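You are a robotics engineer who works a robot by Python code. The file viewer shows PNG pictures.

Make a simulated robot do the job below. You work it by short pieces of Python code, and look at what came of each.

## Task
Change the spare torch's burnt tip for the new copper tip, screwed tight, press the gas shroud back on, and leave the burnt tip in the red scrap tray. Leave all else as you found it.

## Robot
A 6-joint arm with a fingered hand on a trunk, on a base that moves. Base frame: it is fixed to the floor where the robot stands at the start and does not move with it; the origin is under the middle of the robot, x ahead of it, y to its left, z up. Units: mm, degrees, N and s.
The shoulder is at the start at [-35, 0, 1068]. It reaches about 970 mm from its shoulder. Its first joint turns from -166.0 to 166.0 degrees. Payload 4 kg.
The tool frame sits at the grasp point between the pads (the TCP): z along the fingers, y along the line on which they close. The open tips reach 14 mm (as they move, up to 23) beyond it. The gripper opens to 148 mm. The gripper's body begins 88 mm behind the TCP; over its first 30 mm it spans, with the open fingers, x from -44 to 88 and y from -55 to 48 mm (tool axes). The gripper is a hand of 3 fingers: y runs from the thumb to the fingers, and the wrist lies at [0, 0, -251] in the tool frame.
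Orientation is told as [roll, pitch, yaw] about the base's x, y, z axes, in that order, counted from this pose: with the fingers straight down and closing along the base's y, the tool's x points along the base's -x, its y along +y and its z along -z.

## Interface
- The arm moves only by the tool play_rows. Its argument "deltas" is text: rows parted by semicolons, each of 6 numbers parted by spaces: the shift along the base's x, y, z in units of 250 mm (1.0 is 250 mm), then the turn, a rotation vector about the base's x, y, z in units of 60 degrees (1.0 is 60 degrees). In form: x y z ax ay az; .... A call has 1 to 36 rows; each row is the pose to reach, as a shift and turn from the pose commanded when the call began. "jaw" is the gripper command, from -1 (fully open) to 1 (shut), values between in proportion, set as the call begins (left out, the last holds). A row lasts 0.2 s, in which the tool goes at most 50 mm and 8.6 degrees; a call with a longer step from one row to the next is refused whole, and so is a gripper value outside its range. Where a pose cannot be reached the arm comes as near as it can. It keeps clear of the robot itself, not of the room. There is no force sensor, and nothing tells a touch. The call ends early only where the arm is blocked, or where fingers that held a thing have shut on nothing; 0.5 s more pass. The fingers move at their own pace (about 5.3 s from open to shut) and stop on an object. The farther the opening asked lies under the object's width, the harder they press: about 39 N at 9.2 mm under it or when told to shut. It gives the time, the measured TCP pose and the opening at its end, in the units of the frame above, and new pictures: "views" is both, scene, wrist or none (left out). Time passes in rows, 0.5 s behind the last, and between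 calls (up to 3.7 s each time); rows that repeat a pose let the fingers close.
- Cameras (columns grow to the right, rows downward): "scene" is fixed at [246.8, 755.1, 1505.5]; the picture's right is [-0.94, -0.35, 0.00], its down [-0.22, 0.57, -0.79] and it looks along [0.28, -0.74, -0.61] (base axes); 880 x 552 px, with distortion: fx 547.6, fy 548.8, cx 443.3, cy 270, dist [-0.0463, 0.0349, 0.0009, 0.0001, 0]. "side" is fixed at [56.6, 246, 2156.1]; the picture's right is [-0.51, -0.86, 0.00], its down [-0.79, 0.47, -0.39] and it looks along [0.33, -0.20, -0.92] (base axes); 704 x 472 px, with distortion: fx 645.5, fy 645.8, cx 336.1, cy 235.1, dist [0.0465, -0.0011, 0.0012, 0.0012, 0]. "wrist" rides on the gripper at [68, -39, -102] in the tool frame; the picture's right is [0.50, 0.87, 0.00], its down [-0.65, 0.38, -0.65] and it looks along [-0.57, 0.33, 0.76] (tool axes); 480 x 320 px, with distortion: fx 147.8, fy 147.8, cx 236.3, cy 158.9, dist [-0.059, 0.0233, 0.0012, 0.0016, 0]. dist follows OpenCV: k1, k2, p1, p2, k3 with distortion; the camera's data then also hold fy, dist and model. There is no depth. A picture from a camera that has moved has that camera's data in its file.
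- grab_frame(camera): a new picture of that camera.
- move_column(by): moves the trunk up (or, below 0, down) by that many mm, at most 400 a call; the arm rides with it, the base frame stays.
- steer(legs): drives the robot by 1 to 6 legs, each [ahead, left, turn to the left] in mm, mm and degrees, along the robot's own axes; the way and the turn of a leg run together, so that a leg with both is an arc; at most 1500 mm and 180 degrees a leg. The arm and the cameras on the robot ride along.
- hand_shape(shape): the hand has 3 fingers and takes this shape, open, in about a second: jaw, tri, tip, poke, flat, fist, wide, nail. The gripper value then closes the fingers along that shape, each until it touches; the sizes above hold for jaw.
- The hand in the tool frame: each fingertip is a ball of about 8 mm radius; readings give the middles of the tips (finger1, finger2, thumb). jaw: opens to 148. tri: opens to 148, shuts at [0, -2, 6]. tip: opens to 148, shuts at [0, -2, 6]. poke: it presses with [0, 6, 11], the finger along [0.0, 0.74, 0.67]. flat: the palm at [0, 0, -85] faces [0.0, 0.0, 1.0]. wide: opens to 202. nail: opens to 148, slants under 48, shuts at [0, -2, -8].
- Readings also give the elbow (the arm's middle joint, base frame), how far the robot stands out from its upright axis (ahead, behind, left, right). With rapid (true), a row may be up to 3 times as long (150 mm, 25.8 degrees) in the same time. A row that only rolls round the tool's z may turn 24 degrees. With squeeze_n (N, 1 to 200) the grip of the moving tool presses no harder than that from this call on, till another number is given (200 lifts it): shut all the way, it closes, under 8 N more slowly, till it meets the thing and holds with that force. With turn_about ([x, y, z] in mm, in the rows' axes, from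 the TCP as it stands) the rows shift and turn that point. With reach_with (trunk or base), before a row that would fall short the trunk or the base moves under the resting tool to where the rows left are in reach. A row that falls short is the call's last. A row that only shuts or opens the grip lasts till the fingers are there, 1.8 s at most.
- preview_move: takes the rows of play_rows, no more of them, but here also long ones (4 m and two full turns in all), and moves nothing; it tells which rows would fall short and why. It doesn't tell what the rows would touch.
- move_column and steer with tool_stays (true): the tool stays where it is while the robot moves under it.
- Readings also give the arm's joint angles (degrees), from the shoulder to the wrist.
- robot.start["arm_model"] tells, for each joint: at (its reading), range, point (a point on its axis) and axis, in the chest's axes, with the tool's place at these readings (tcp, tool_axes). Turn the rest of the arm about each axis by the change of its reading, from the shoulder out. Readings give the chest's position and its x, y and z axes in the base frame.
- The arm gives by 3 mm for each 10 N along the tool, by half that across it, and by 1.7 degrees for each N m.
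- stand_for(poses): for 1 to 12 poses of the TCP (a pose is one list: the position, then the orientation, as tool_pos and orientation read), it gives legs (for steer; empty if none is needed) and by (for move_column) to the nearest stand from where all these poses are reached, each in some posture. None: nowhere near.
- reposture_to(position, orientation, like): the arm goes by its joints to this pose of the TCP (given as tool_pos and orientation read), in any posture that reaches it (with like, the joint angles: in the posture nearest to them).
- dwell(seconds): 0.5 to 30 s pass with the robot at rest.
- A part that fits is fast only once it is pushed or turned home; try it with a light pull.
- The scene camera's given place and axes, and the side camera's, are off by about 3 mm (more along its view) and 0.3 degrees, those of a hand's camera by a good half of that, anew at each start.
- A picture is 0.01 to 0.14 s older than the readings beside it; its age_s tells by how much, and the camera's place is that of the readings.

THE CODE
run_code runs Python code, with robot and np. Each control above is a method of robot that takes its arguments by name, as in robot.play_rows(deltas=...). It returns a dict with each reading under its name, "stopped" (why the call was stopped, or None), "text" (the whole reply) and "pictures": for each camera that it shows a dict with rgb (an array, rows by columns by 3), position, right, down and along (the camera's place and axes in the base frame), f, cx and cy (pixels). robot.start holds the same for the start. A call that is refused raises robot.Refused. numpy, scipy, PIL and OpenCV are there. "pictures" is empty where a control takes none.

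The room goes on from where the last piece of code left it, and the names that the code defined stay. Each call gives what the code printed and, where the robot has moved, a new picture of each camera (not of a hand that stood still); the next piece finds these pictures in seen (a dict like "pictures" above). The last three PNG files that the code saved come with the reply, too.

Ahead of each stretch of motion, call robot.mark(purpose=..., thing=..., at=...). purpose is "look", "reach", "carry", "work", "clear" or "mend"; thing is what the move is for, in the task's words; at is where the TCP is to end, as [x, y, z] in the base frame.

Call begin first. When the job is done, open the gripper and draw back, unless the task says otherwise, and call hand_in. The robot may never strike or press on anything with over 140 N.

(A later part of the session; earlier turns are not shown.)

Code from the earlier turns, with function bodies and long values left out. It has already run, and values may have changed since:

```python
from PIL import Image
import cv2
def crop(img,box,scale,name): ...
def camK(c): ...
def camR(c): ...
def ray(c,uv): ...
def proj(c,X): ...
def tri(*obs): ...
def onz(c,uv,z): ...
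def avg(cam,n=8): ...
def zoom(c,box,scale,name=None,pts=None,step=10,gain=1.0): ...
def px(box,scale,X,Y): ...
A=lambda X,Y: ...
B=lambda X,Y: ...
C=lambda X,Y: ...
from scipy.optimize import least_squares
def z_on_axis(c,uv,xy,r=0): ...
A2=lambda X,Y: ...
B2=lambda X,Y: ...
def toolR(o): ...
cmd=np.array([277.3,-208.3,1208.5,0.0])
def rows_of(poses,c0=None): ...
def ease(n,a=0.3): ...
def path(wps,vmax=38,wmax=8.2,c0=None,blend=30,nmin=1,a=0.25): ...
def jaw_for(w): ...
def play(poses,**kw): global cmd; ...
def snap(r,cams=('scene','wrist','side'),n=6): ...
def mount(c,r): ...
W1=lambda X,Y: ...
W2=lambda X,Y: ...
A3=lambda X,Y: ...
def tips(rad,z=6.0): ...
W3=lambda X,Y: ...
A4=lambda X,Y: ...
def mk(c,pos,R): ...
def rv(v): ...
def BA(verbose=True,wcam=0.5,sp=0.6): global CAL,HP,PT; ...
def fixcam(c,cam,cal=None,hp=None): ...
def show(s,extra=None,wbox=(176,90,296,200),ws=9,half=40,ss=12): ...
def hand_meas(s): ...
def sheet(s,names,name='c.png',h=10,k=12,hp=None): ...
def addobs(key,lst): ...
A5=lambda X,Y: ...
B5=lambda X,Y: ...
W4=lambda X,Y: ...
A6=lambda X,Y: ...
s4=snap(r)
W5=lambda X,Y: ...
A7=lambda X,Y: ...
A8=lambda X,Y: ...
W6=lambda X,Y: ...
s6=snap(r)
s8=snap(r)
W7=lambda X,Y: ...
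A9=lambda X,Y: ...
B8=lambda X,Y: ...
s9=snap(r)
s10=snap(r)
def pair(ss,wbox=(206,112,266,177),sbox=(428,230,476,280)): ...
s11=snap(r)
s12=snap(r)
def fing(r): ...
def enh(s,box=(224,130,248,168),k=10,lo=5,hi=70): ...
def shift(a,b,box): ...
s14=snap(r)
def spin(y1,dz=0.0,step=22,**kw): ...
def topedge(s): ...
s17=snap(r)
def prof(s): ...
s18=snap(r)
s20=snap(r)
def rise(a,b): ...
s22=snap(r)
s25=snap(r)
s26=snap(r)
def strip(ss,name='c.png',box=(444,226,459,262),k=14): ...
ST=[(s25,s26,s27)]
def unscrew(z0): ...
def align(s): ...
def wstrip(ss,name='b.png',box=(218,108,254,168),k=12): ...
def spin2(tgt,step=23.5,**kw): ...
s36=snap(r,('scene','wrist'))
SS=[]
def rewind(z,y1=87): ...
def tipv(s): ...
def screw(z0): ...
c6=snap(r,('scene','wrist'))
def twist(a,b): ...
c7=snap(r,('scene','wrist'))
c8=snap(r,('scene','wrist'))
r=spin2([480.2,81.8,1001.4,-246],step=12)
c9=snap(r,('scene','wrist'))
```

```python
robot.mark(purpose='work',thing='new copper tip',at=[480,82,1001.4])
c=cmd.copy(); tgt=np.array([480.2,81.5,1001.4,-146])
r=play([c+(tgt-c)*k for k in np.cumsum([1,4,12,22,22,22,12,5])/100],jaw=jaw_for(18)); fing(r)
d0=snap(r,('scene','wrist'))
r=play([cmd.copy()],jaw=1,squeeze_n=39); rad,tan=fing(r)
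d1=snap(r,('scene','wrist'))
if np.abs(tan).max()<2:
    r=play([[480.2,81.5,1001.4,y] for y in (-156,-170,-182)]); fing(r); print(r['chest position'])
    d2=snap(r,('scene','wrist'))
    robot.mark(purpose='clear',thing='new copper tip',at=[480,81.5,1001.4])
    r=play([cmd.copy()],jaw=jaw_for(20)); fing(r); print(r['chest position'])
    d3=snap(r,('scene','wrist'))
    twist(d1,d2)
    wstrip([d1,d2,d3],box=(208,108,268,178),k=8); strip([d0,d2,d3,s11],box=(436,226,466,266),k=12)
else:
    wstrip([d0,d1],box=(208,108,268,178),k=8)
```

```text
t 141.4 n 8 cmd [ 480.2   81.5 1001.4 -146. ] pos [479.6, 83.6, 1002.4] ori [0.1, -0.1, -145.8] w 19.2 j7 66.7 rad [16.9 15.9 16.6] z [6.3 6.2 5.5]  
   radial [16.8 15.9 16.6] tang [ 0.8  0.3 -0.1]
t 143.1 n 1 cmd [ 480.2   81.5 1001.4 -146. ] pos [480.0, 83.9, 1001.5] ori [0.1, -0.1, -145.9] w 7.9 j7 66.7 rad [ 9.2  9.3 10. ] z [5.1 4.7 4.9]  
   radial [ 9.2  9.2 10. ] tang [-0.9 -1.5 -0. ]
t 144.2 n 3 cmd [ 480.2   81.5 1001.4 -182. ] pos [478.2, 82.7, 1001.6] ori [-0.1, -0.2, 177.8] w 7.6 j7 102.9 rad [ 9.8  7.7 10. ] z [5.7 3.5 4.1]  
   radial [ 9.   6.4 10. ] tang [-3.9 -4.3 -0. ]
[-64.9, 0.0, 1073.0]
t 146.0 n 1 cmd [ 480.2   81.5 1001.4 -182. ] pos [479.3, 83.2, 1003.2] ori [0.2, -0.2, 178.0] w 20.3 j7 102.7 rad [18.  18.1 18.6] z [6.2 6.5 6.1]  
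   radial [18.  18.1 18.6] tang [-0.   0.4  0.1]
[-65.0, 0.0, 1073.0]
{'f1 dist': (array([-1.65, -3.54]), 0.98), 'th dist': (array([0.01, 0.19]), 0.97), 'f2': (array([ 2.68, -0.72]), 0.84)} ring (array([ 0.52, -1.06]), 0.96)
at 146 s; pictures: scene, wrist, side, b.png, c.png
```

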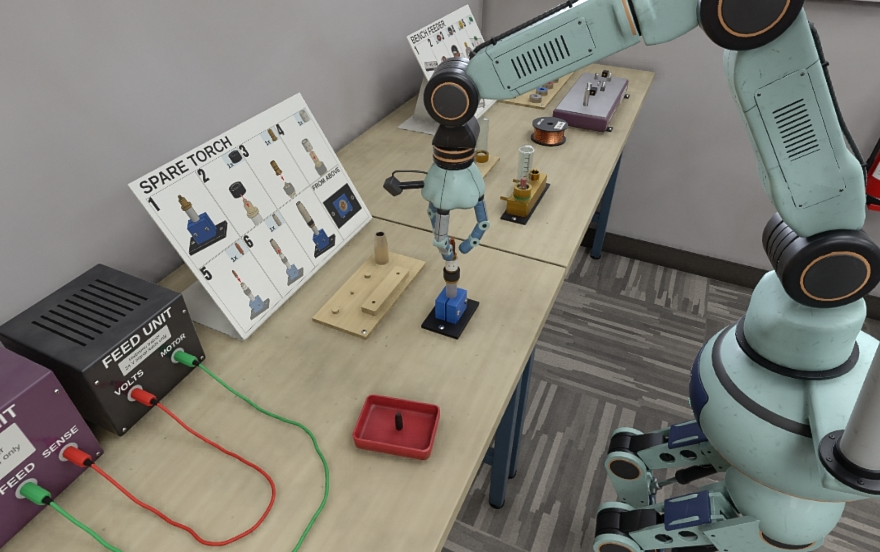

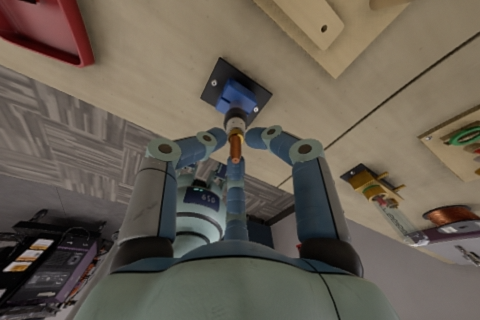

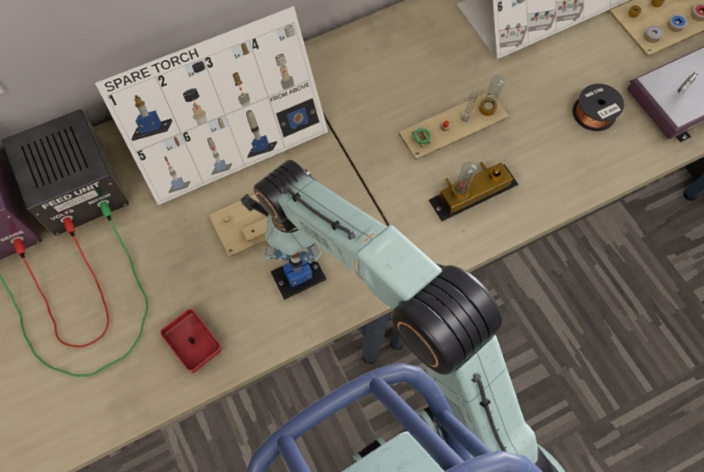

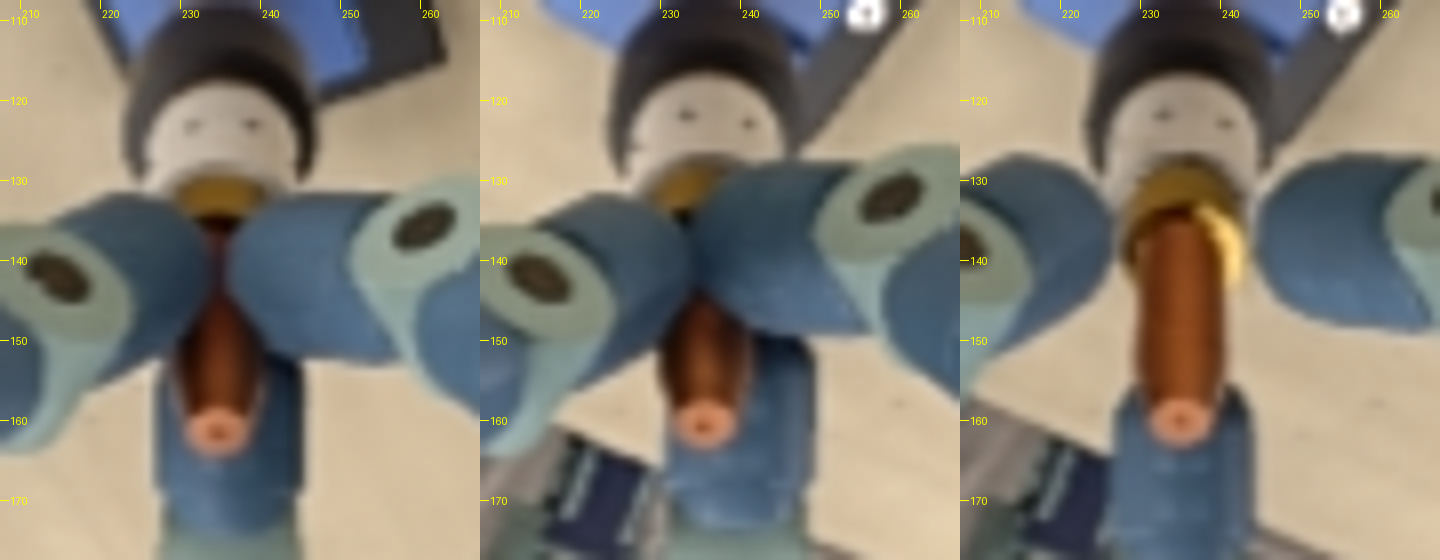

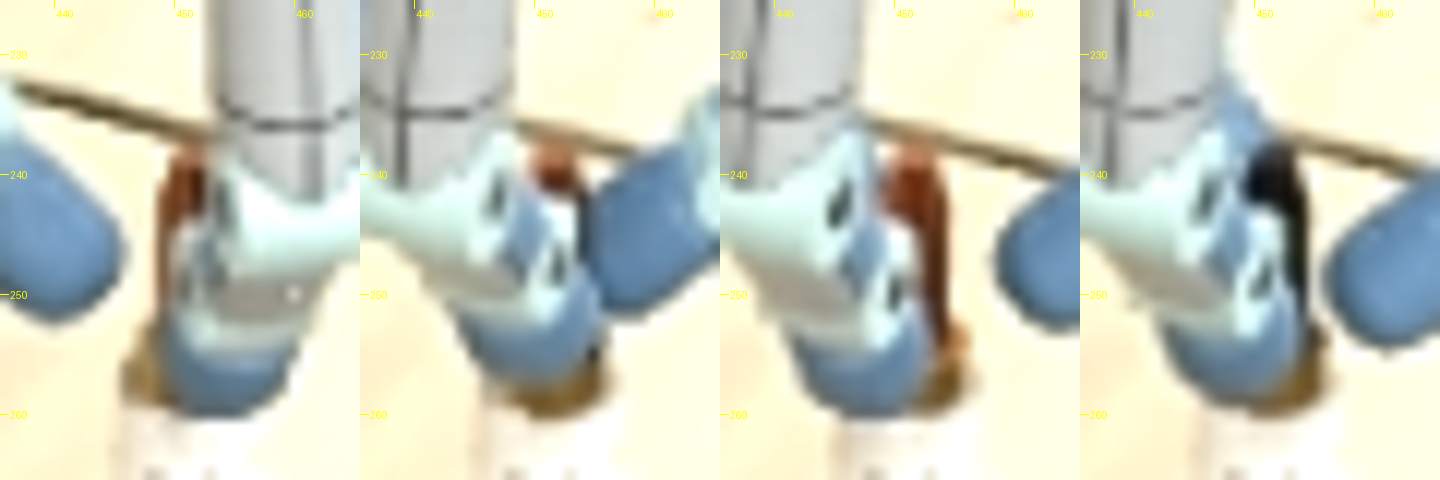

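```python
def relpose(a,b):
    g=lambda s:cv2.createCLAHE(3,(6,6)).apply(cv2.cvtColor(np.clip(s['wrist']['rgb'],0,255).astype(np.uint8),cv2.COLOR_RGB2GRAY))
    A_,B_=g(a),g(b); m=np.full(A_.shape,255,np.uint8); cv2.fillPoly(m,[np.array([[60,320],[100,230],[135,120],[215,100],[260,100],[340,120],[375,230],[415,320]])],0)
    p=cv2.goodFeaturesToTrack(A_,400,0.01,5,mask=m); q,st,_=cv2.calcOpticalFlowPyrLK(A_,B_,p,None,winSize=(13,13),maxLevel=2)
    p=p[st[:,0]==1,0];q=q[st[:,0]==1,0]
    hm=hand_meas(a); hp=((hm[0]+hm[1])/2,hm[2]); c=fixcam(a['wrist'],'wrist',hp=hp); X=[];Q=[];P_=[]
    for u,v in zip(p,q):
        o,d=ray(c,u)
        if d[2]>-0.1: continue
        x=o+d*(853-o[2])/d[2]
        if x[0]<330:
            x=o+d*(0-o[2])/d[2]; t=-(o[:2]@d[:2])/(d[:2]@d[:2])
            if t>0 and np.linalg.norm(o[:2]+t*d[:2])<330 and (o+t*d)[2]>-300: continue
        elif x[0]<370 or x[0]>760: continue
        X.append(x);Q.append(v);P_.append(u)
    X=np.array(X);Q=np.array(Q)
    f=lambda x:(proj(fixcam(a['wrist'],'wrist',hp=(hp[0]+x[:3],rv(x[3:])@hp[1])),X)-Q).ravel()
    s=least_squares(f,np.zeros(6),loss='cauchy',f_scale=0.1,diff_step=None)
    return s.x.round(2),len(X),int((X[:,2]<10).sum()),round(float(np.median(np.abs(s.fun))),2)
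for nm,(a,b) in {'d3->d2':(d3,d2),'d0->d1':(d0,d1),'11->10':(s11,s10),'11->12':(s11,s12),'8->9':(s8,s9),'17->18':(s17,s18),'25->26':(s25,s26),'11->d3':(s11,d3),'5th->c9':(SS[-1][2],c9),**{'SS%d'%i:(t[0],t[1]) for i,t in enumerate(SS)}}.items(): print(nm,*relpose(a,b))
wstrip([s11,d3],box=(218,112,254,168),k=16)
```

```text
d3->d2 [-0.66  0.   -1.12  0.02  0.05 -0.2 ] 268 136 0.09
d0->d1 [ 0.29 -0.16 -0.68  0.01 -0.03 -0.1 ] 69 18 0.05
11->10 [ 3.77  1.98 -2.03  0.11 -0.23  0.39] 273 132 0.14
11->12 [-0.08  0.24 -0.69  0.    0.01 -0.  ] 274 133 0.05
8->9 [-0.86  0.96 -0.05 -0.05 -0.1  -0.03] 148 14 0.22
17->18 [ 0.52  0.32 -0.55  0.    0.02  0.05] 163 13 0.16
25->26 [ 0.13  0.26 -0.2  -0.02 -0.05  0.18] 132 10 0.15
11->d3 [ 0.23 -0.49 -0.46  0.07  0.19  0.04] 271 133 0.08
5th->c9 [ 2.04 -1.53 -0.83 -0.24 -0.25 -0.26] 164 11 0.26
SS0 [-0.11 -0.43 -0.69  0.03 -0.1  -0.25] 50 0 0.1
SS1 [ 0.07  0.16 -0.49 -0.01 -0.02 -0.09] 39 0 0.04
SS2 [-0.1  -0.14 -0.24  0.   -0.05 -0.24] 40 0 0.1
SS3 [-0.05  0.08 -0.66 -0.   -0.    0.01] 39 0 0.07
at 146 s; pictures: b.png
```

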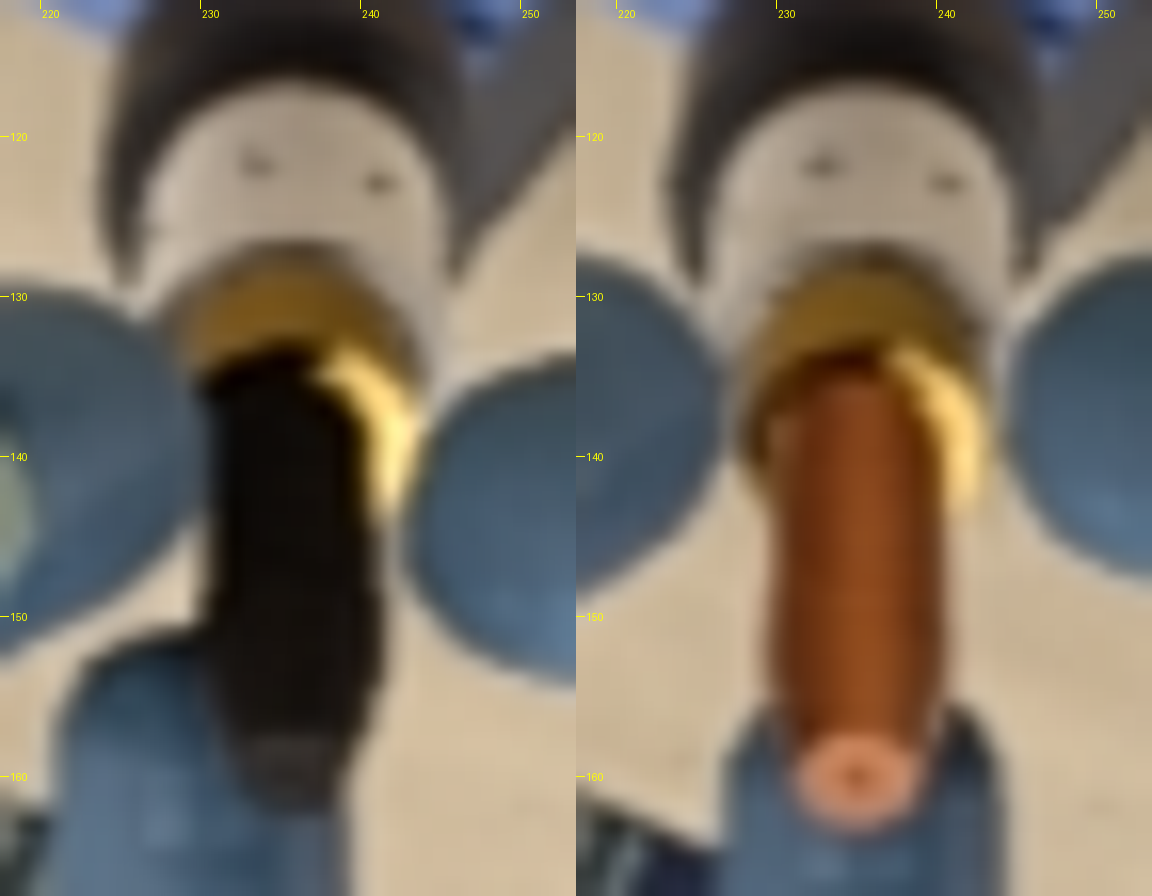

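```python
robot.mark(purpose='work',thing='new copper tip',at=[480,81.5,1001.4])
r=play([cmd.copy()],jaw=1,squeeze_n=12); fing(r)
e0=snap(r,('scene','wrist'))
r=play([[480.2,81.5,1001.4,y] for y in (-195,-215,-235,-247)]); fing(r); print(r['chest position'])
e1=snap(r,('scene','wrist'))
twist(e0,e1); print(tipv(e1)); print(tipv(c9)); print(relpose(SS[-1][2],e1))
wstrip([e0,e1],box=(208,108,268,178),k=10); strip([c9,e1,s9],box=(436,226,466,266),k=14)
```

```text
t 147.5 n 1 cmd [ 480.2   81.5 1001.4 -182. ] pos [479.2, 84.0, 1002.0] ori [0.1, -0.2, 178.0] w 6.1 j7 102.6 rad [10.8 10.5 10.8] z [4.3 4.6 6.1]  
   radial [10.8 10.5 10.8] tang [ 0.2 -0.2 -0.1]
t 149.4 n 4 cmd [ 480.2   81.5 1001.4 -247. ] pos [479.7, 81.9, 1003.1] ori [0.1, 0.2, 113.1] w 4.8 j7 167.6 rad [ 9.1 11.2 10.3] z [5.2 5.1 6.6]  
   radial [ 8.7 10.2 10.3] tang [-2.7 -4.6 -0.3]
[-64.3, -0.0, 1072.3]
{'f1 dist': (array([-3.73, -1.32]), 0.97), 'th dist': (array([0.68, 0.3 ]), 0.98), 'f2': (array([-1.99,  0.24]), 0.68)} ring (array([-0.81,  1.36]), 0.95)
[  0.  -3.  -5.  -7.  -8.  -9. -10. -11. -10.  -2.  11.  21.  27.  31.  33.  34.]
[-14. -17. -18. -19. -21. -22. -23. -23. -19.  -8.   7.  19.  26.  30.  33.  34.]
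(array([ 0.68, -1.13, -0.68, -0.3 , -0.14, -0.9 ]), 163, 10, 0.29)
at 149 s; pictures: scene, wrist, side, b.png, c.png
```

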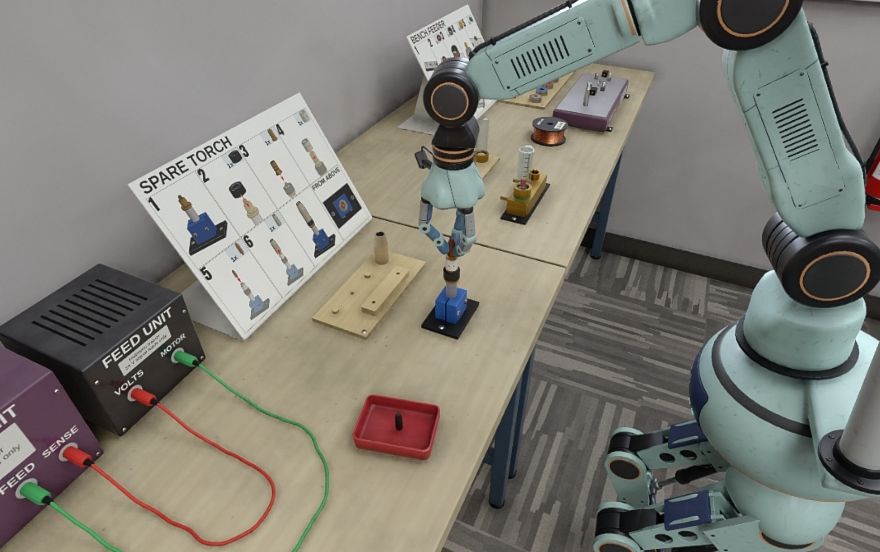

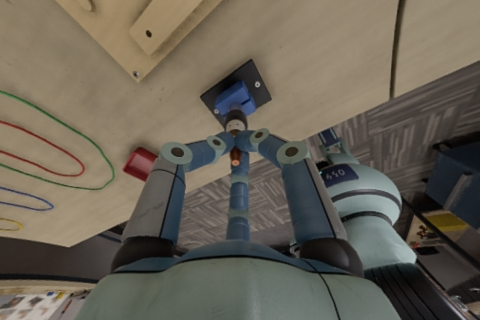

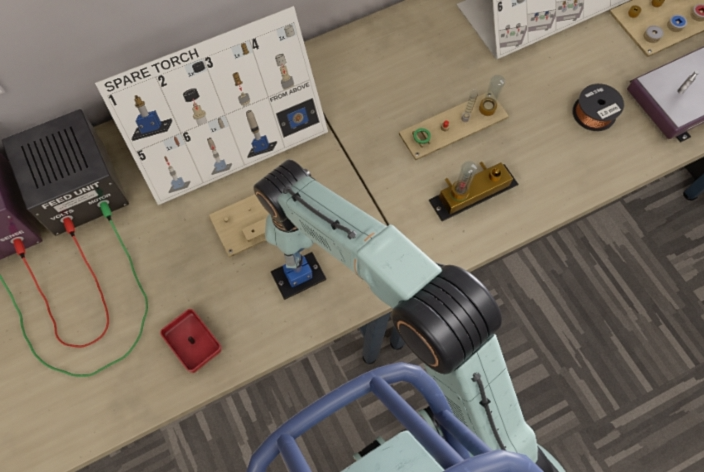

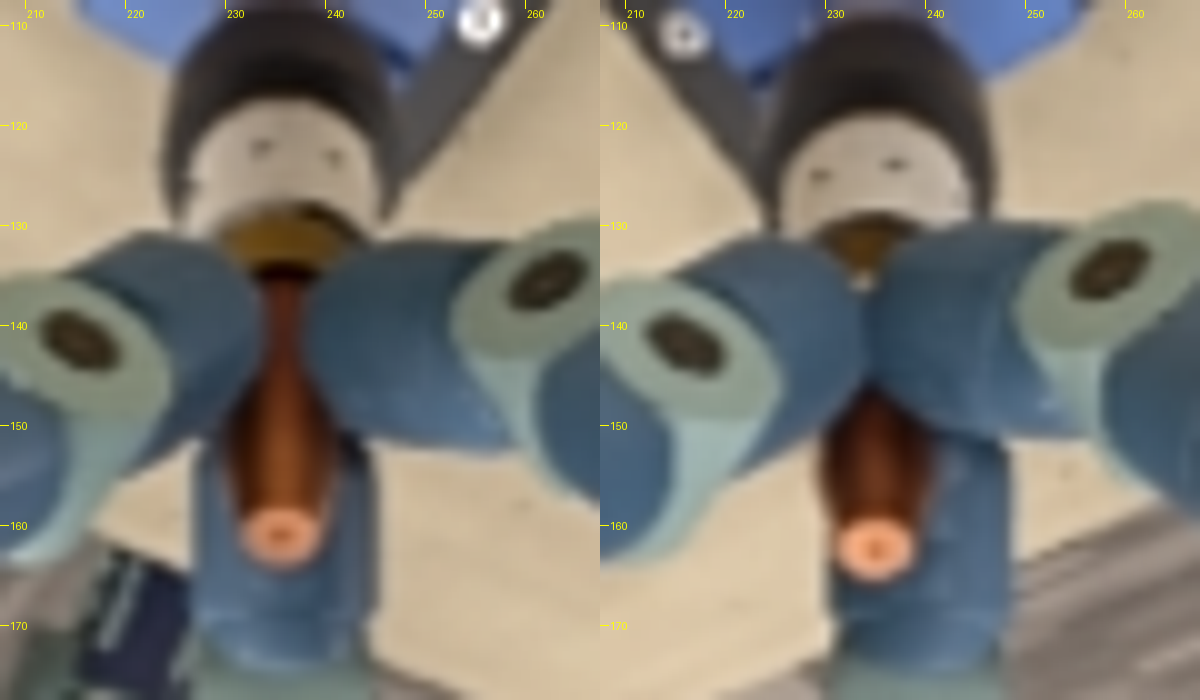

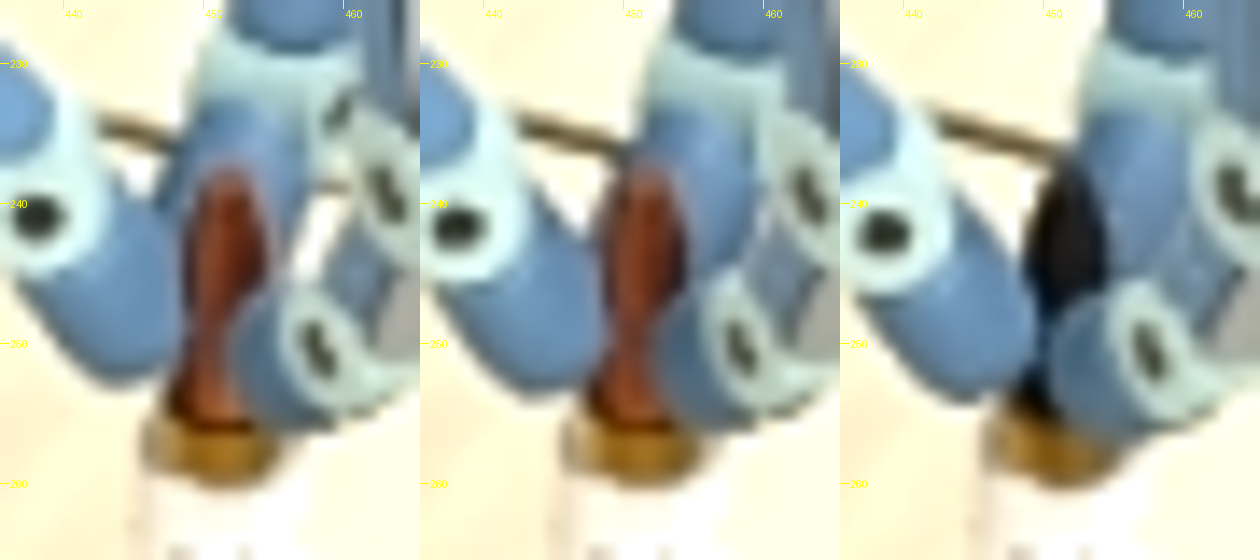

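```python
def topc(s):
    a=s['wrist']['rgb']; R=a[150:170,228:244,0]; pk=np.percentile(R,96); w=np.clip((R-0.62*pk)/(0.2*pk),0,1)*((a[150:170,228:244,0]-a[150:170,228:244,2])>25)
    from scipy.ndimage import binary_fill_holes,label
    lb,n=label(w>0); k=lb[np.unravel_index((w*R*(np.arange(20)[:,None]>4)*(abs(np.arange(16)-7.5)<5)).argmax(),w.shape)]; w=w*(lb==k)
    w=np.maximum(w,binary_fill_holes(w>0.8))
    yy,xx=np.mgrid[150:170,228:244]; return np.array([(w*xx).sum(),(w*yy).sum()])/w.sum(),w.sum()
ser=[s36]+[t[2] for t in SS]+[c9,e1]; ref=SS[-1][2]
hm=hand_meas(ref); hp0=(np.array([479.7,81.8,1003.6]),hm[2]); c0=fixcam(ref['wrist'],'wrist',hp=hp0)
tow=np.array(c0['position'])[:2]-[479.7,81.8]; tow/=np.linalg.norm(tow)
Xr=np.r_[np.array([479.7,81.8])+9*tow,957]; u0=topc(ref)[0]
for s in ser:
    x=relpose(ref,s)[0]; rs=shift(ref['wrist'],s['wrist'],(228,113,244,125))[0]
    def cam(dr): return fixcam(ref['wrist'],'wrist',hp=(hp0[0]+x[:3]+np.r_[tow*dr,0],rv(x[3:])@hp0[1]))
    f=lambda p:[(proj(cam(p[0]),Xr)-proj(c0,Xr))[0,1]-rs[1],(proj(cam(p[0]),[479.7,81.8,1015.7+p[1]])-proj(c0,[479.7,81.8,1015.7]))[0,1]-(topc(s)[0][1]-u0[1])]
    print(topc(s)[0].round(2),round(topc(s)[1],1),x,rs,'dr,h',least_squares(f,[0,0]).x.round(2))
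```

```text
[235.28 157.37] 35.5 [-0.43  0.14  7.38 -0.03 -0.31 -0.04] [-0.19 -3.12] dr,h [-0.08  3.55]
[235.35 159.57] 35.5 [-0.88  0.19  3.17 -0.1  -0.12 -0.21] [-0.31 -1.95] dr,h [-0.1   2.63]
[235.82 159.55] 34.8 [-0.21  0.32  3.04 -0.18 -0.23 -0.13] [ 0.03 -1.35] dr,h [-0.03  1.88]
[235.18 160.08] 37.0 [-0.46 -0.31  1.59 -0.01  0.    0.21] [-0.53 -0.89] dr,h [-0.1   0.92]
[235.62 160.9 ] 34.0 [-0.  0. -0. -0. -0. -0.] [0. 0.] dr,h [0. 0.]
[235.87 163.65] 32.5 [ 2.04 -1.53 -0.83 -0.24 -0.25 -0.26] [0.02 2.78] dr,h [ 0.04 -0.3 ]
[231.67 161.83] 71.9 [ 0.68 -1.13 -0.68 -0.3  -0.14 -0.9 ] [-0.64  1.6 ] dr,h [ 0.1  -0.97]
at 149 s; pictures: none, as the robot has not moved
```

```python
from scipy.ndimage import binary_fill_holes,gaussian_filter
def topc(s):
    a=s['wrist']['rgb'][150:170,226:246]; R=a[...,0]; yy,xx=np.mgrid[150:170,226:246]
    k=np.unravel_index(gaussian_filter(R*((R-a[...,2])>50),1.5).argmax(),R.shape); m=np.hypot(yy-yy[k],xx-xx[k])<5.2
    pk=np.percentile(R[m],85); w=np.clip((R-0.62*pk)/(0.2*pk),0,1)*m; w=np.maximum(w,binary_fill_holes(w>0.8))
    return np.array([(w*xx).sum(),(w*yy).sum()])/w.sum(),w.sum()
u0=topc(ref)[0]
for s in ser:
    x=relpose(ref,s)[0]; rs=shift(ref['wrist'],s['wrist'],(228,113,244,125))[0]
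    print(topc(s)[0].round(2),round(topc(s)[1],1),'dr,h',least_squares(f,[0,0]).x.round(2))
for s,uv in ((s8,W7(471,678)),(s9,px((206,112),9,272,438))):
    x=relpose(ref,s)[0]; rs=shift(ref['wrist'],s['wrist'],(228,113,244,125))[0]
    g=lambda p:[(proj(cam(p[0]),Xr)-proj(c0,Xr))[0,1]-rs[1],(proj(cam(p[0]),[479.7,81.8,1015.7+p[1]])-proj(c0,[479.7,81.8,1015.7]))[0,1]-(uv[1]-u0[1])]
    print('old tip seated',np.round(uv,2),least_squares(g,[0,0]).x.round(2))
```

```text
[235.28 157.37] 35.6 dr,h [-0.08  3.54]
[235.36 159.58] 35.8 dr,h [-0.1   2.62]
[235.82 159.54] 35.0 dr,h [-0.03  1.85]
[235.19 160.15] 37.2 dr,h [-0.1   0.99]
[235.62 160.91] 34.2 dr,h [0. 0.]
[235.85 163.65] 33.4 dr,h [ 0.04 -0.31]
[234.5  162.27] 37.8 dr,h [ 0.1  -0.44]
old tip seated [234.75 161.  ] [-0.12 -0.1 ]
old tip seated [235.72 160.17] [ 0.1  -0.41]
at 149 s; pictures: none, as the robot has not moved
```

```python
def dot(s,guess):
    R=s['wrist']['rgb']@np.array([.3,.59,.11]); x0,y0=np.round(guess).astype(int)
    yy,xx=np.mgrid[y0-2:y0+3,x0-2:x0+3]; m=np.hypot((yy-guess[1])*1.2,xx-guess[0])<2.3; v=R[yy,xx]
    f=lambda p:((p[2]-p[3]*np.exp(-((xx-p[0])**2/1.0+(yy-p[1])**2/0.8)/2/0.8))-v)[m]
    return least_squares(f,[*guess,v.max(),v.max()*0.3]).x
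def nearedge(s,uv):
    R=s['wrist']['rgb']@np.array([.3,.59,.11]); x0=int(np.floor(uv[0])); y0=int(round(uv[1]))
    l=R[y0-7:y0+1,x0-1:x0+3].mean(1); lo=l[:3].mean(); hi=l.max(); k=l.argmax()
    out=[]
    for gm in (1,2.2):
        L=l**gm; t=(lo**gm+hi**gm)/2; j=max(i for i in range(k) if L[i]<t); out.append(y0-7+j+(t-L[j])/(L[j+1]-L[j]))
    return out
olds={'8':(s8,(234.75,161)),'9':(s9,(235.7,160.2)),'17':(s17,(235,160.5)),'18':(s18,(235.5,160.9)),'20':(s20,(235,161)),'22':(s22,(234.8,161.2)),'25':(s25,(234.7,161.7)),'26':(s26,(235.1,161.8)),'28':(ST[-1][0],(236.3,161.9)),'29':(ST[-1][1],(235.6,161.9))}
news={'n%d'%i:(s,topc(s)[0]) for i,s in enumerate(ser)}
ims=[]
for k,(s,uv) in {**olds,**news}.items():
    x=relpose(ref,s)[0]; rs=shift(ref['wrist'],s['wrist'],(228,113,244,125))[0]
    def H(v):
        g=lambda p:[(proj(cam(p[0]),Xr)-proj(c0,Xr))[0,1]-rs[1],(proj(cam(p[0]),[479.7,81.8,1015.7+p[1]])-proj(c0,[479.7,81.8,1015.7]))[0,1]-(v-u0[1])]
        return least_squares(g,[0,0]).x[1].round(2)
    d=dot(s,uv); ne=nearedge(s,uv)
    print(k,d.round(2),'h dot',H(d[1]),'h edge',H(ne[0]+2.6),H(ne[1]+2.4))
    if k in('8','9','17','18','n4','n5','n6'):
        a=s['wrist']['rgb']; g_=4.0 if k[0]!='n' else 1.3
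        ims.append(zoom({'rgb':a*g_},(229,153,242,170),16,step=1000,pts=[d[:2]]))
im=Image.new('RGB',(ims[0].width*len(ims),ims[0].height)); [im.paste(i,(i.width*j,0)) for j,i in enumerate(ims)]; im.save('a.png')
```

```text
8 [234.75 160.92  46.11  14.93] h dot -0.2 h edge -0.44 -0.49
9 [235.75 160.36  46.01  12.88] h dot -0.17 h edge -0.54 -0.64
17 [235.   160.72  45.51   8.78] h dot 0.44 h edge 0.25 0.27
18 [235.77 160.96  42.17  11.15] h dot 0.02 h edge 0.05 -0.09
20 [235.21 161.35  43.58  11.97] h dot 1.37 h edge 1.15 1.05
22 [235.92 161.68  42.94   6.23] h dot 2.45 h edge 1.95 1.89
25 [235.12 162.02  41.28  14.6 ] h dot 3.38 h edge 3.05 2.98
26 [235.5  161.99  39.02  14.64] h dot 3.31 h edge 3.06 3.0
28 [236.51 162.09  42.95  14.83] h dot 4.22 h edge 3.91 3.81
29 [235.89 162.32  39.47  11.59] h dot 4.12 h edge 3.7 3.54
n0 [235.55 157.71 135.54  33.42] h dot 3.98 h edge 3.37 3.33
n1 [235.47 159.92 136.94  46.81] h dot 3.05 h edge 2.95 2.81
n2 [235.99 159.82 128.38  35.55] h dot 2.2 h edge 1.74 1.76
n3 [235.45 160.52 131.77  30.57] h dot 1.44 h edge 1.08 0.97
n4 [235.79 161.04 133.99  36.83] h dot 0.16 h edge 0.12 -0.06
n5 [236.1  163.84 136.92  33.92] h dot -0.08 h edge -0.32 -0.29
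n6 [235.21 162.53 143.2   34.86] h dot -0.12 h edge -0.47 -0.49
at 149 s; pictures: a.png
```

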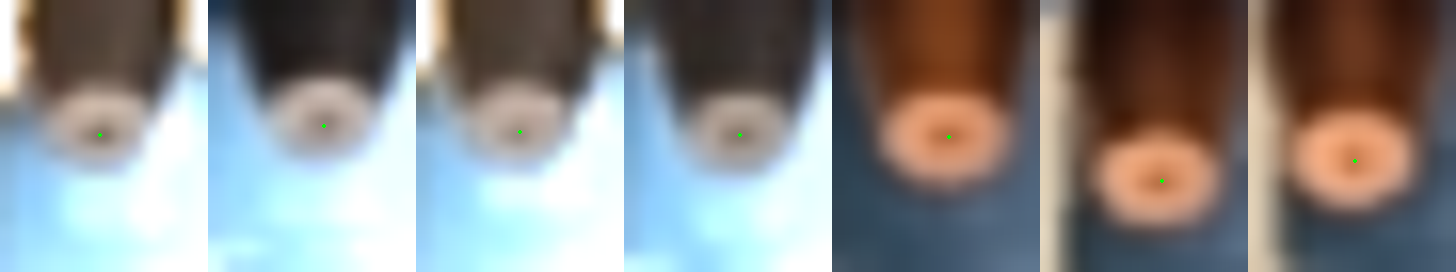

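```python
robot.mark(purpose='work',thing='new copper tip',at=[480,81.5,1001.4])
c=cmd.copy(); tgt=np.array([480.2,81.6,1001.4,-106]); dy=np.array([1,4,13,22,23,23,23,21,11])
r=play([c+(tgt-c)*k for k in np.cumsum(dy)/dy.sum()],jaw=jaw_for(18)); fing(r)
r=play([cmd.copy()],jaw=1,squeeze_n=20); rad,tan=fing(r)
g0=snap(r,('scene','wrist'))
r=play([[480.2,81.6,1001.4,y] for y in (-117,-135,-153,-171,-182)]); fing(r); print(r['chest position'])
g1=snap(r,('scene','wrist'))
robot.mark(purpose='clear',thing='new copper tip',at=[480,81.5,1001.4])
r=play([cmd.copy()],jaw=jaw_for(20)); fing(r); print(r['chest position'])
g2=snap(r,('scene','wrist'))
twist(g0,g1); print(relpose(g2,g1)); print(relpose(d3,g2),topc(d3),topc(g2),shift(d3['wrist'],g2['wrist'],(228,113,244,125)))
wstrip([g0,g1,g2],box=(208,108,268,178),k=8); print(tipv(c6)); print(tipv(g0))
```

```text
t 152.3 n 9 cmd [ 480.2   81.6 1001.4 -106. ] pos [479.2, 84.5, 1001.9] ori [0.1, -0.1, -106.1] w 18.9 j7 26.9 rad [17.5 18.1 16.7] z [5.  5.8 6.5]  
   radial [17.5 18.1 16.7] tang [ 0.1 -0.5  0.1]
t 154.2 n 1 cmd [ 480.2   81.6 1001.4 -106. ] pos [477.5, 84.3, 1001.3] ori [0.1, -0.1, -106.1] w 6.3 j7 26.9 rad [ 9.6 10.8  9. ] z [4.9 4.8 5.8]  
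   radial [ 9.6 10.8  9. ] tang [-0.4 -0.6 -0.1]
t 155.7 n 5 cmd [ 480.2   81.6 1001.4 -182. ] pos [477.7, 84.2, 1000.2] ori [-0.1, -0.4, 177.9] w 4.9 j7 102.7 rad [10.8 11.   9. ] z [3.4 4.8 5.8]  
   radial [9.1 9.3 9. ] tang [-5.8 -5.9 -0.1]
[-64.1, -0.2, 1074.0]
t 157.6 n 1 cmd [ 480.2   81.6 1001.4 -182. ] pos [479.2, 83.3, 1003.8] ori [0.1, -0.1, 178.1] w 21.1 j7 102.5 rad [18.6 17.4 17.4] z [4.5 5.8 6.1]  
   radial [18.6 17.4 17.4] tang [ 0.  -0.2 -0.4]
[-65.0, -0.3, 1073.4]
{'f1 dist': (array([-4.78, -3.54]), 0.98), 'th dist': (array([0.33, 0.25]), 0.96), 'f2': (array([ 4.74, -0.5 ]), 0.92)} ring (array([ 0.91, -0.78]), 0.93)
(array([-0.64,  1.15, -2.08,  0.09,  0.27, -0.15]), 240, 119, 0.1)
(array([-0.03,  0.68,  0.61,  0.04, -0.09,  0.17]), 271, 136, 0.07) (array([235.26066831, 159.15113471]), np.float64(45.64174397031539)) (array([236.16052312, 158.65242699]), np.float64(49.33196918632643)) (array([0.61, 0.17]), 1.0)
[-22. -22. -22. -22. -23. -25. -26. -25. -21. -11.   4.  17.  25.  29.  30.  30.]
[-20. -20. -21. -22. -22. -22. -23. -23. -20.  -9.   6.  19.  27.  32.  33.  33.]
at 158 s; pictures: scene, wrist, side, b.png
```

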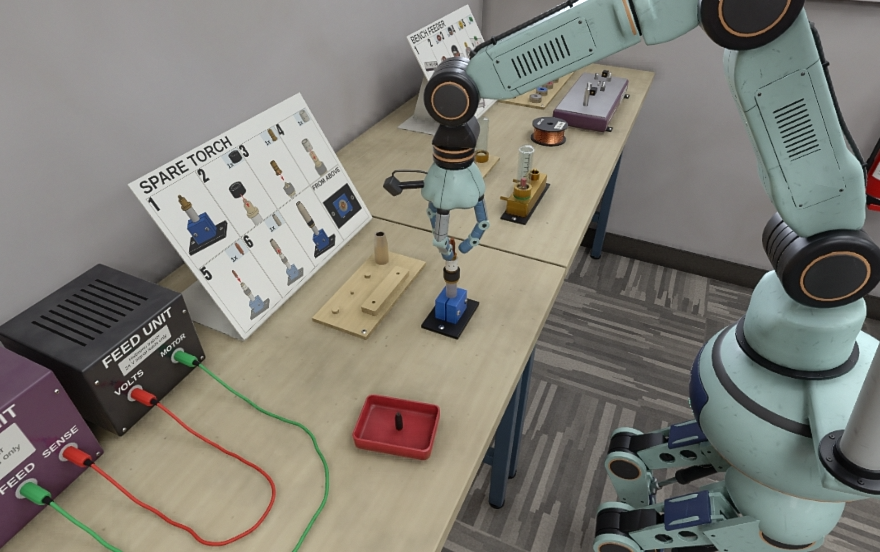

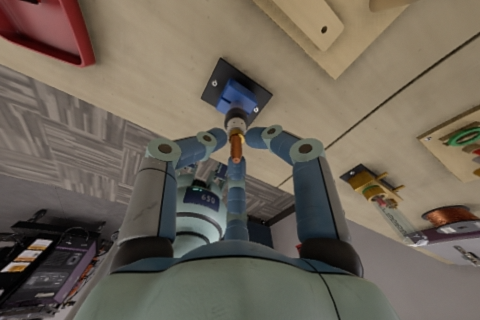

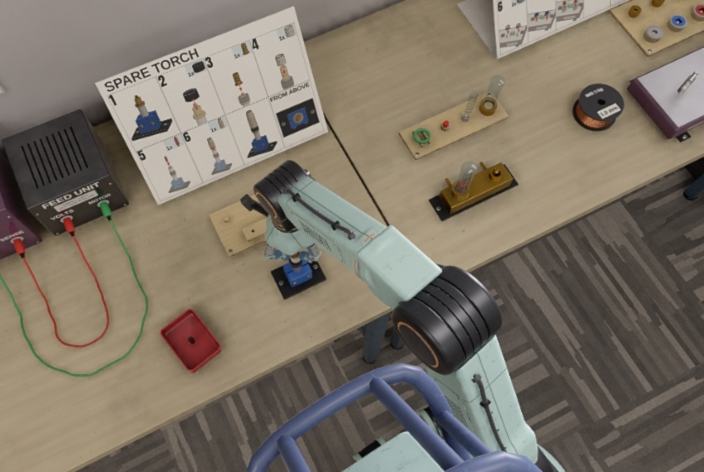

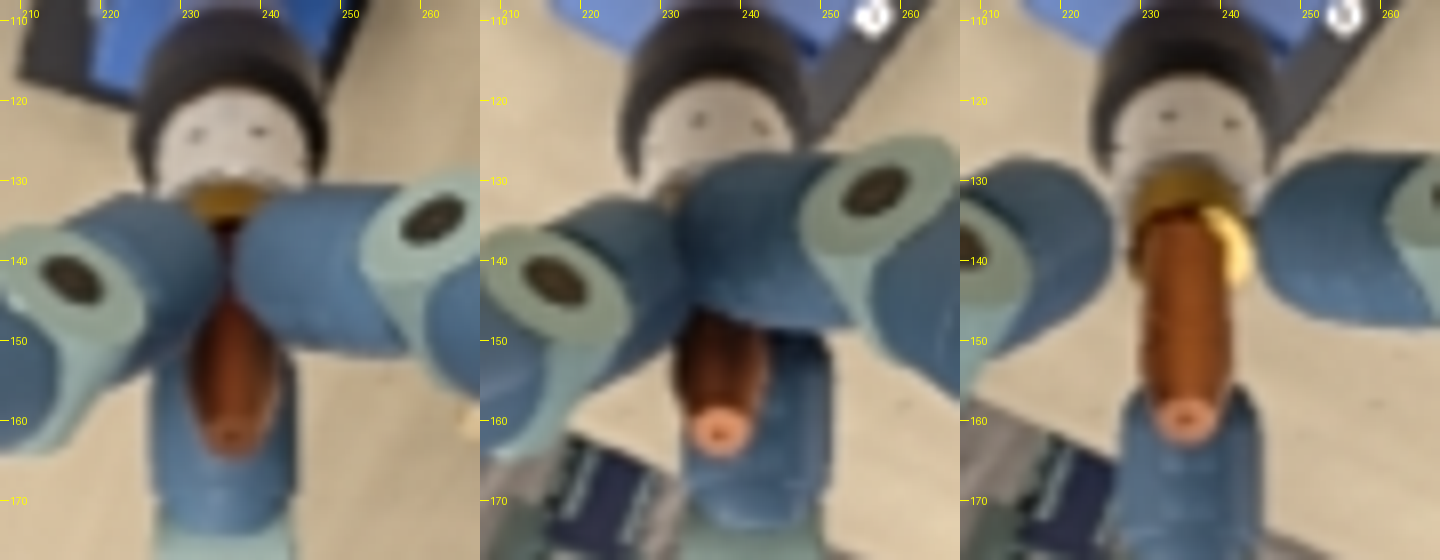

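```python
robot.mark(purpose='reach',thing='gas shroud',at=[658,-12,889])
p=[np.array([480.2,81.6,z,-182.]) for z in (1007,1019)]
p+=path([[480.2,81.6,1065,-182],[657.8,-12.3,1010,-182],[657.8,-12.3,889,-182]],c0=p[-1],blend=35,vmax=38,a=0.25)
print(np.round(p))
r=play(p,jaw=jaw_for(40))
h0=snap(r)
show(h0,None,wbox=(176,80,296,210),ws=8,half=40,ss=12)
strip([s6,h0],box=(436,226,466,286),k=14)
```

```text
[[ 480.   82. 1007. -182.]
 [ 480.   82. 1019. -182.]
 [ 480.   82. 1028. -182.]
 [ 481.   81. 1050. -182.]
 [ 508.   67. 1056. -182.]
 [ 540.   50. 1047. -182.]
 [ 571.   33. 1037. -182.]
 [ 603.   17. 1027. -182.]
 [ 635.   -0. 1017. -182.]
 [ 656.  -11.  990. -182.]
 [ 658.  -12.  953. -182.]
 [ 658.  -12.  920. -182.]
 [ 658.  -12.  898. -182.]
 [ 658.  -12.  889. -182.]]
t 160.7 n 14 cmd [ 657.8  -12.3  889.  -182. ] pos [658.0, -10.8, 890.4] ori [0.1, -0.2, 178.1] w 40.6 j7 90.9 rad [28.5 27.5 28.5] z [5.5 5.5 5.8]  
sbox (341, 214, 421, 294) hand by cam [656.6 -10.7 889.7] tips [[24.6, 14.4, 5.5], [-23.7, 14.0, 5.5], [-0.2, -28.5, 5.8]]
at 161 s; pictures: scene, wrist, side, a.png, b.png, c.png
```

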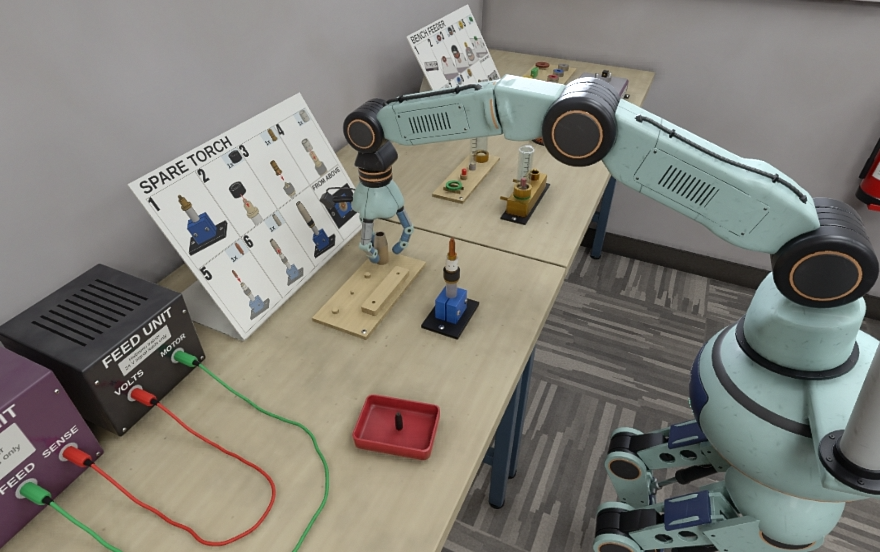

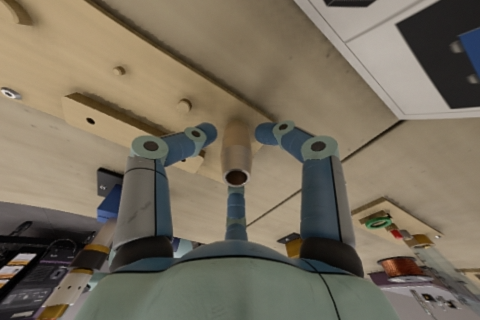

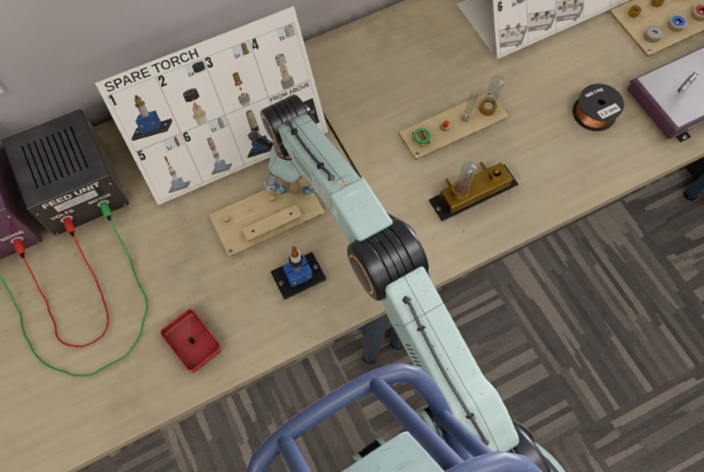

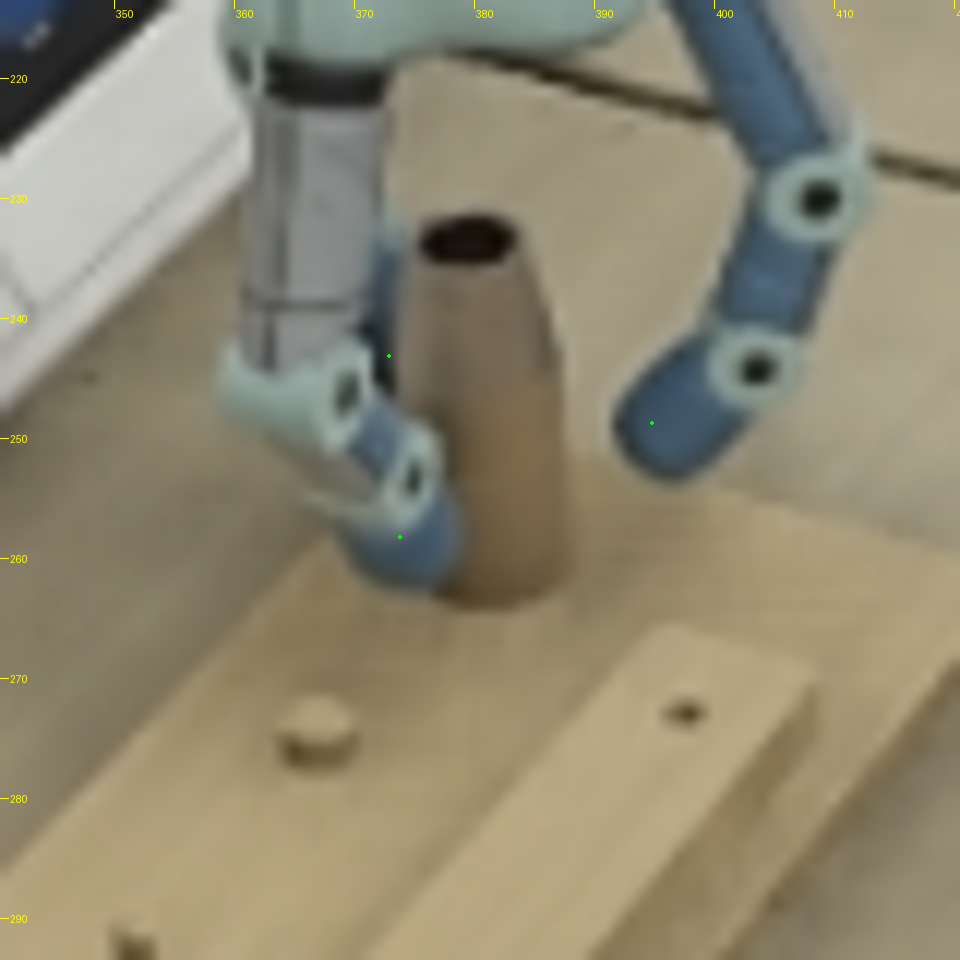

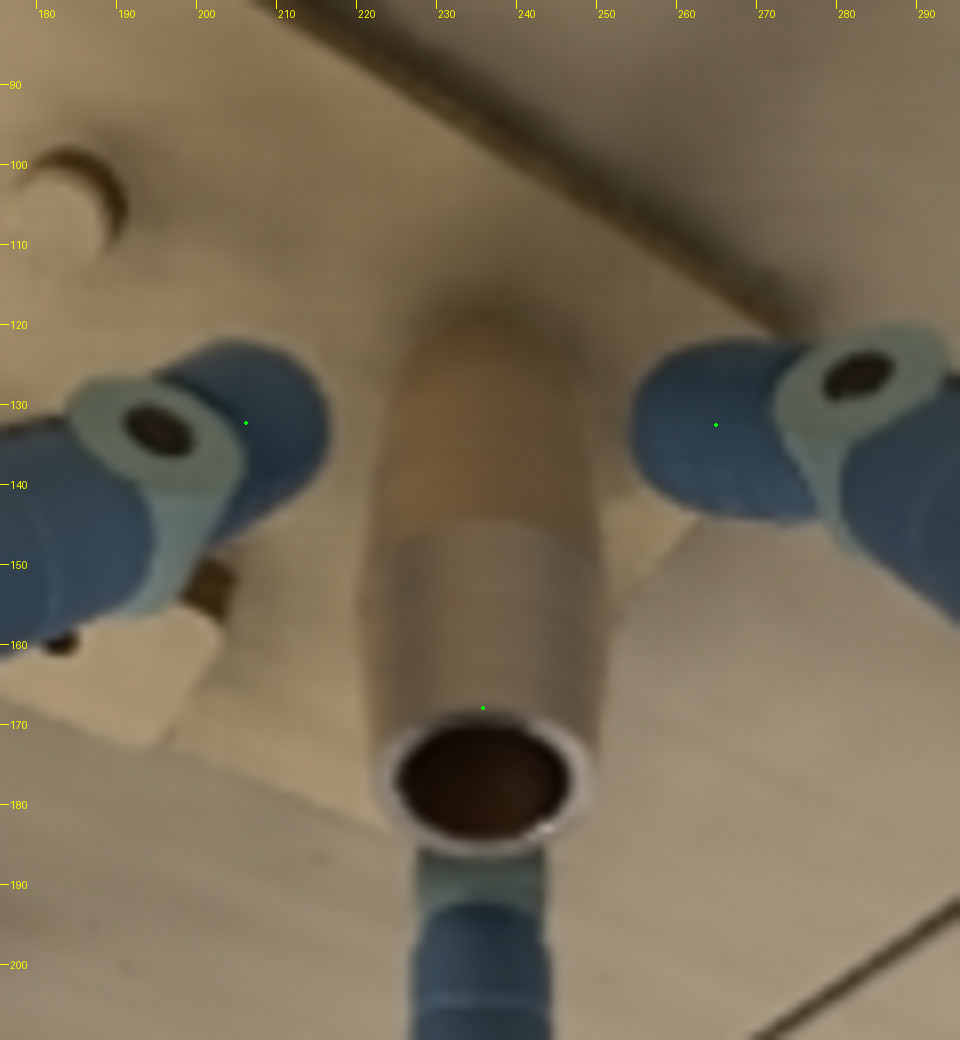

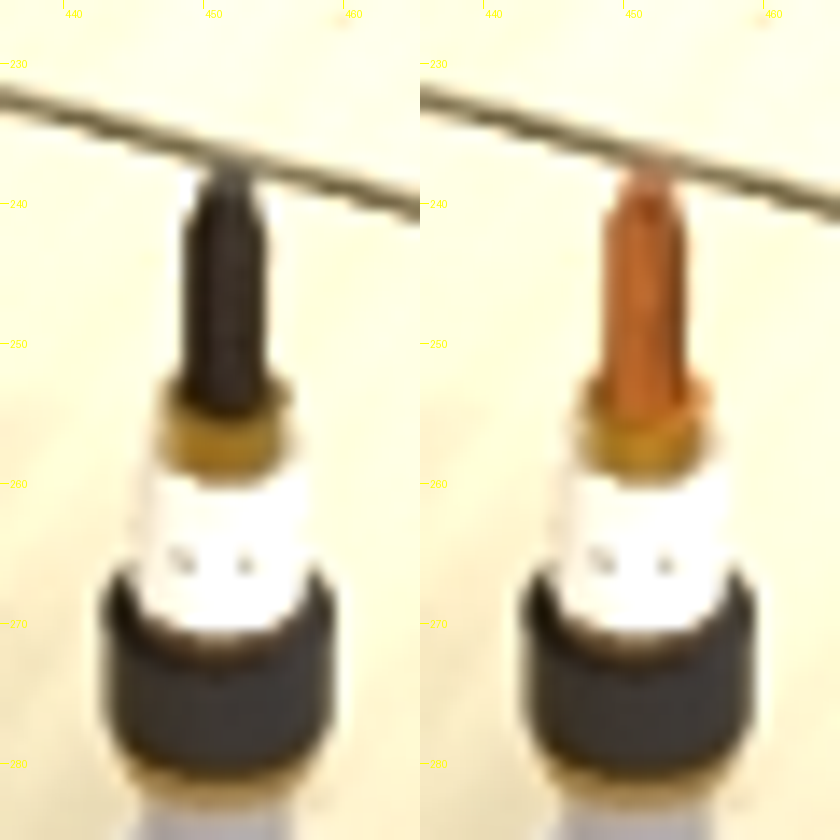

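```python
q=[656.8,-12.9,889,-182]
r=play([q],jaw=1,squeeze_n=15); fing(r)
if r['gripper_width']>24: r=play([q]); fing(r)
h1=snap(r,('scene','wrist'))
assert 16<r['gripper_width']<25
robot.mark(purpose='carry',thing='gas shroud',at=[480,82,1021])
p=[np.array([656.8,-12.9,z,-182.]) for z in (894,904,920)]
p+=path([[656.8,-12.9,1040,-185],[480.3,82.6,1095,-200],[480.3,82.6,1020,-200]],c0=p[-1],blend=35,vmax=34,a=0.25)
print(np.round(p))
r=play(p); fing(r); print(r['chest position'])
h2=snap(r,('scene','wrist'))
wstrip([h1,h2],box=(206,95,266,195),k=9); strip([h2,s4],box=(421,208,481,290),k=11)
```

```text
t 161.4 n 1 cmd [ 656.8  -12.9  889.  -182. ] pos [657.0, -10.3, 890.1] ori [0.1, -0.1, 178.1] w 27.7 j7 90.9 rad [22.9 21.6 21.1] z [5.2 5.8 5.7]  
   radial [22.9 21.6 21.1] tang [-0.7 -0.2  0.3]
t 162.1 n 1 cmd [ 656.8  -12.9  889.  -182. ] pos [657.0, -10.2, 889.8] ori [0.1, -0.1, 178.1] w 21.8 j7 90.9 rad [20.8 15.4 19.1] z [5.8 5.4 6.3]  
   radial [20.8 15.4 19.1] tang [ 0.4 -0.1  0.4]
[[ 657.  -13.  894. -182.]
 [ 657.  -13.  904. -182.]
 [ 657.  -13.  920. -182.]
 [ 657.  -13.  927. -182.]
 [ 657.  -13.  942. -183.]
 [ 657.  -13.  966. -183.]
 [ 657.  -13.  997. -184.]
 [ 652.  -11. 1028. -185.]
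 [ 631.    1. 1048. -187.]
 [ 604.   15. 1056. -189.]
 [ 577.   30. 1065. -192.]
 [ 550.   45. 1073. -194.]
 [ 524.   59. 1082. -196.]
 [ 496.   74. 1087. -199.]
 [ 481.   82. 1066. -200.]
 [ 480.   83. 1042. -200.]
 [ 480.   83. 1027. -200.]
 [ 480.   83. 1020. -200.]]
t 166.2 n 18 cmd [ 480.3   82.6 1020.  -200. ] pos [479.4, 83.2, 1019.9] ori [0.1, 0.0, 160.1] w 22.2 j7 120.6 rad [20.2 15.1 18.7] z [5.3 5.1 5.1]  
   radial [20.2 15.1 18.7] tang [ 0.7 -0.6  1.1]
[-64.9, -0.3, 1073.4]
at 166 s; pictures: scene, wrist, side, b.png, c.png
```

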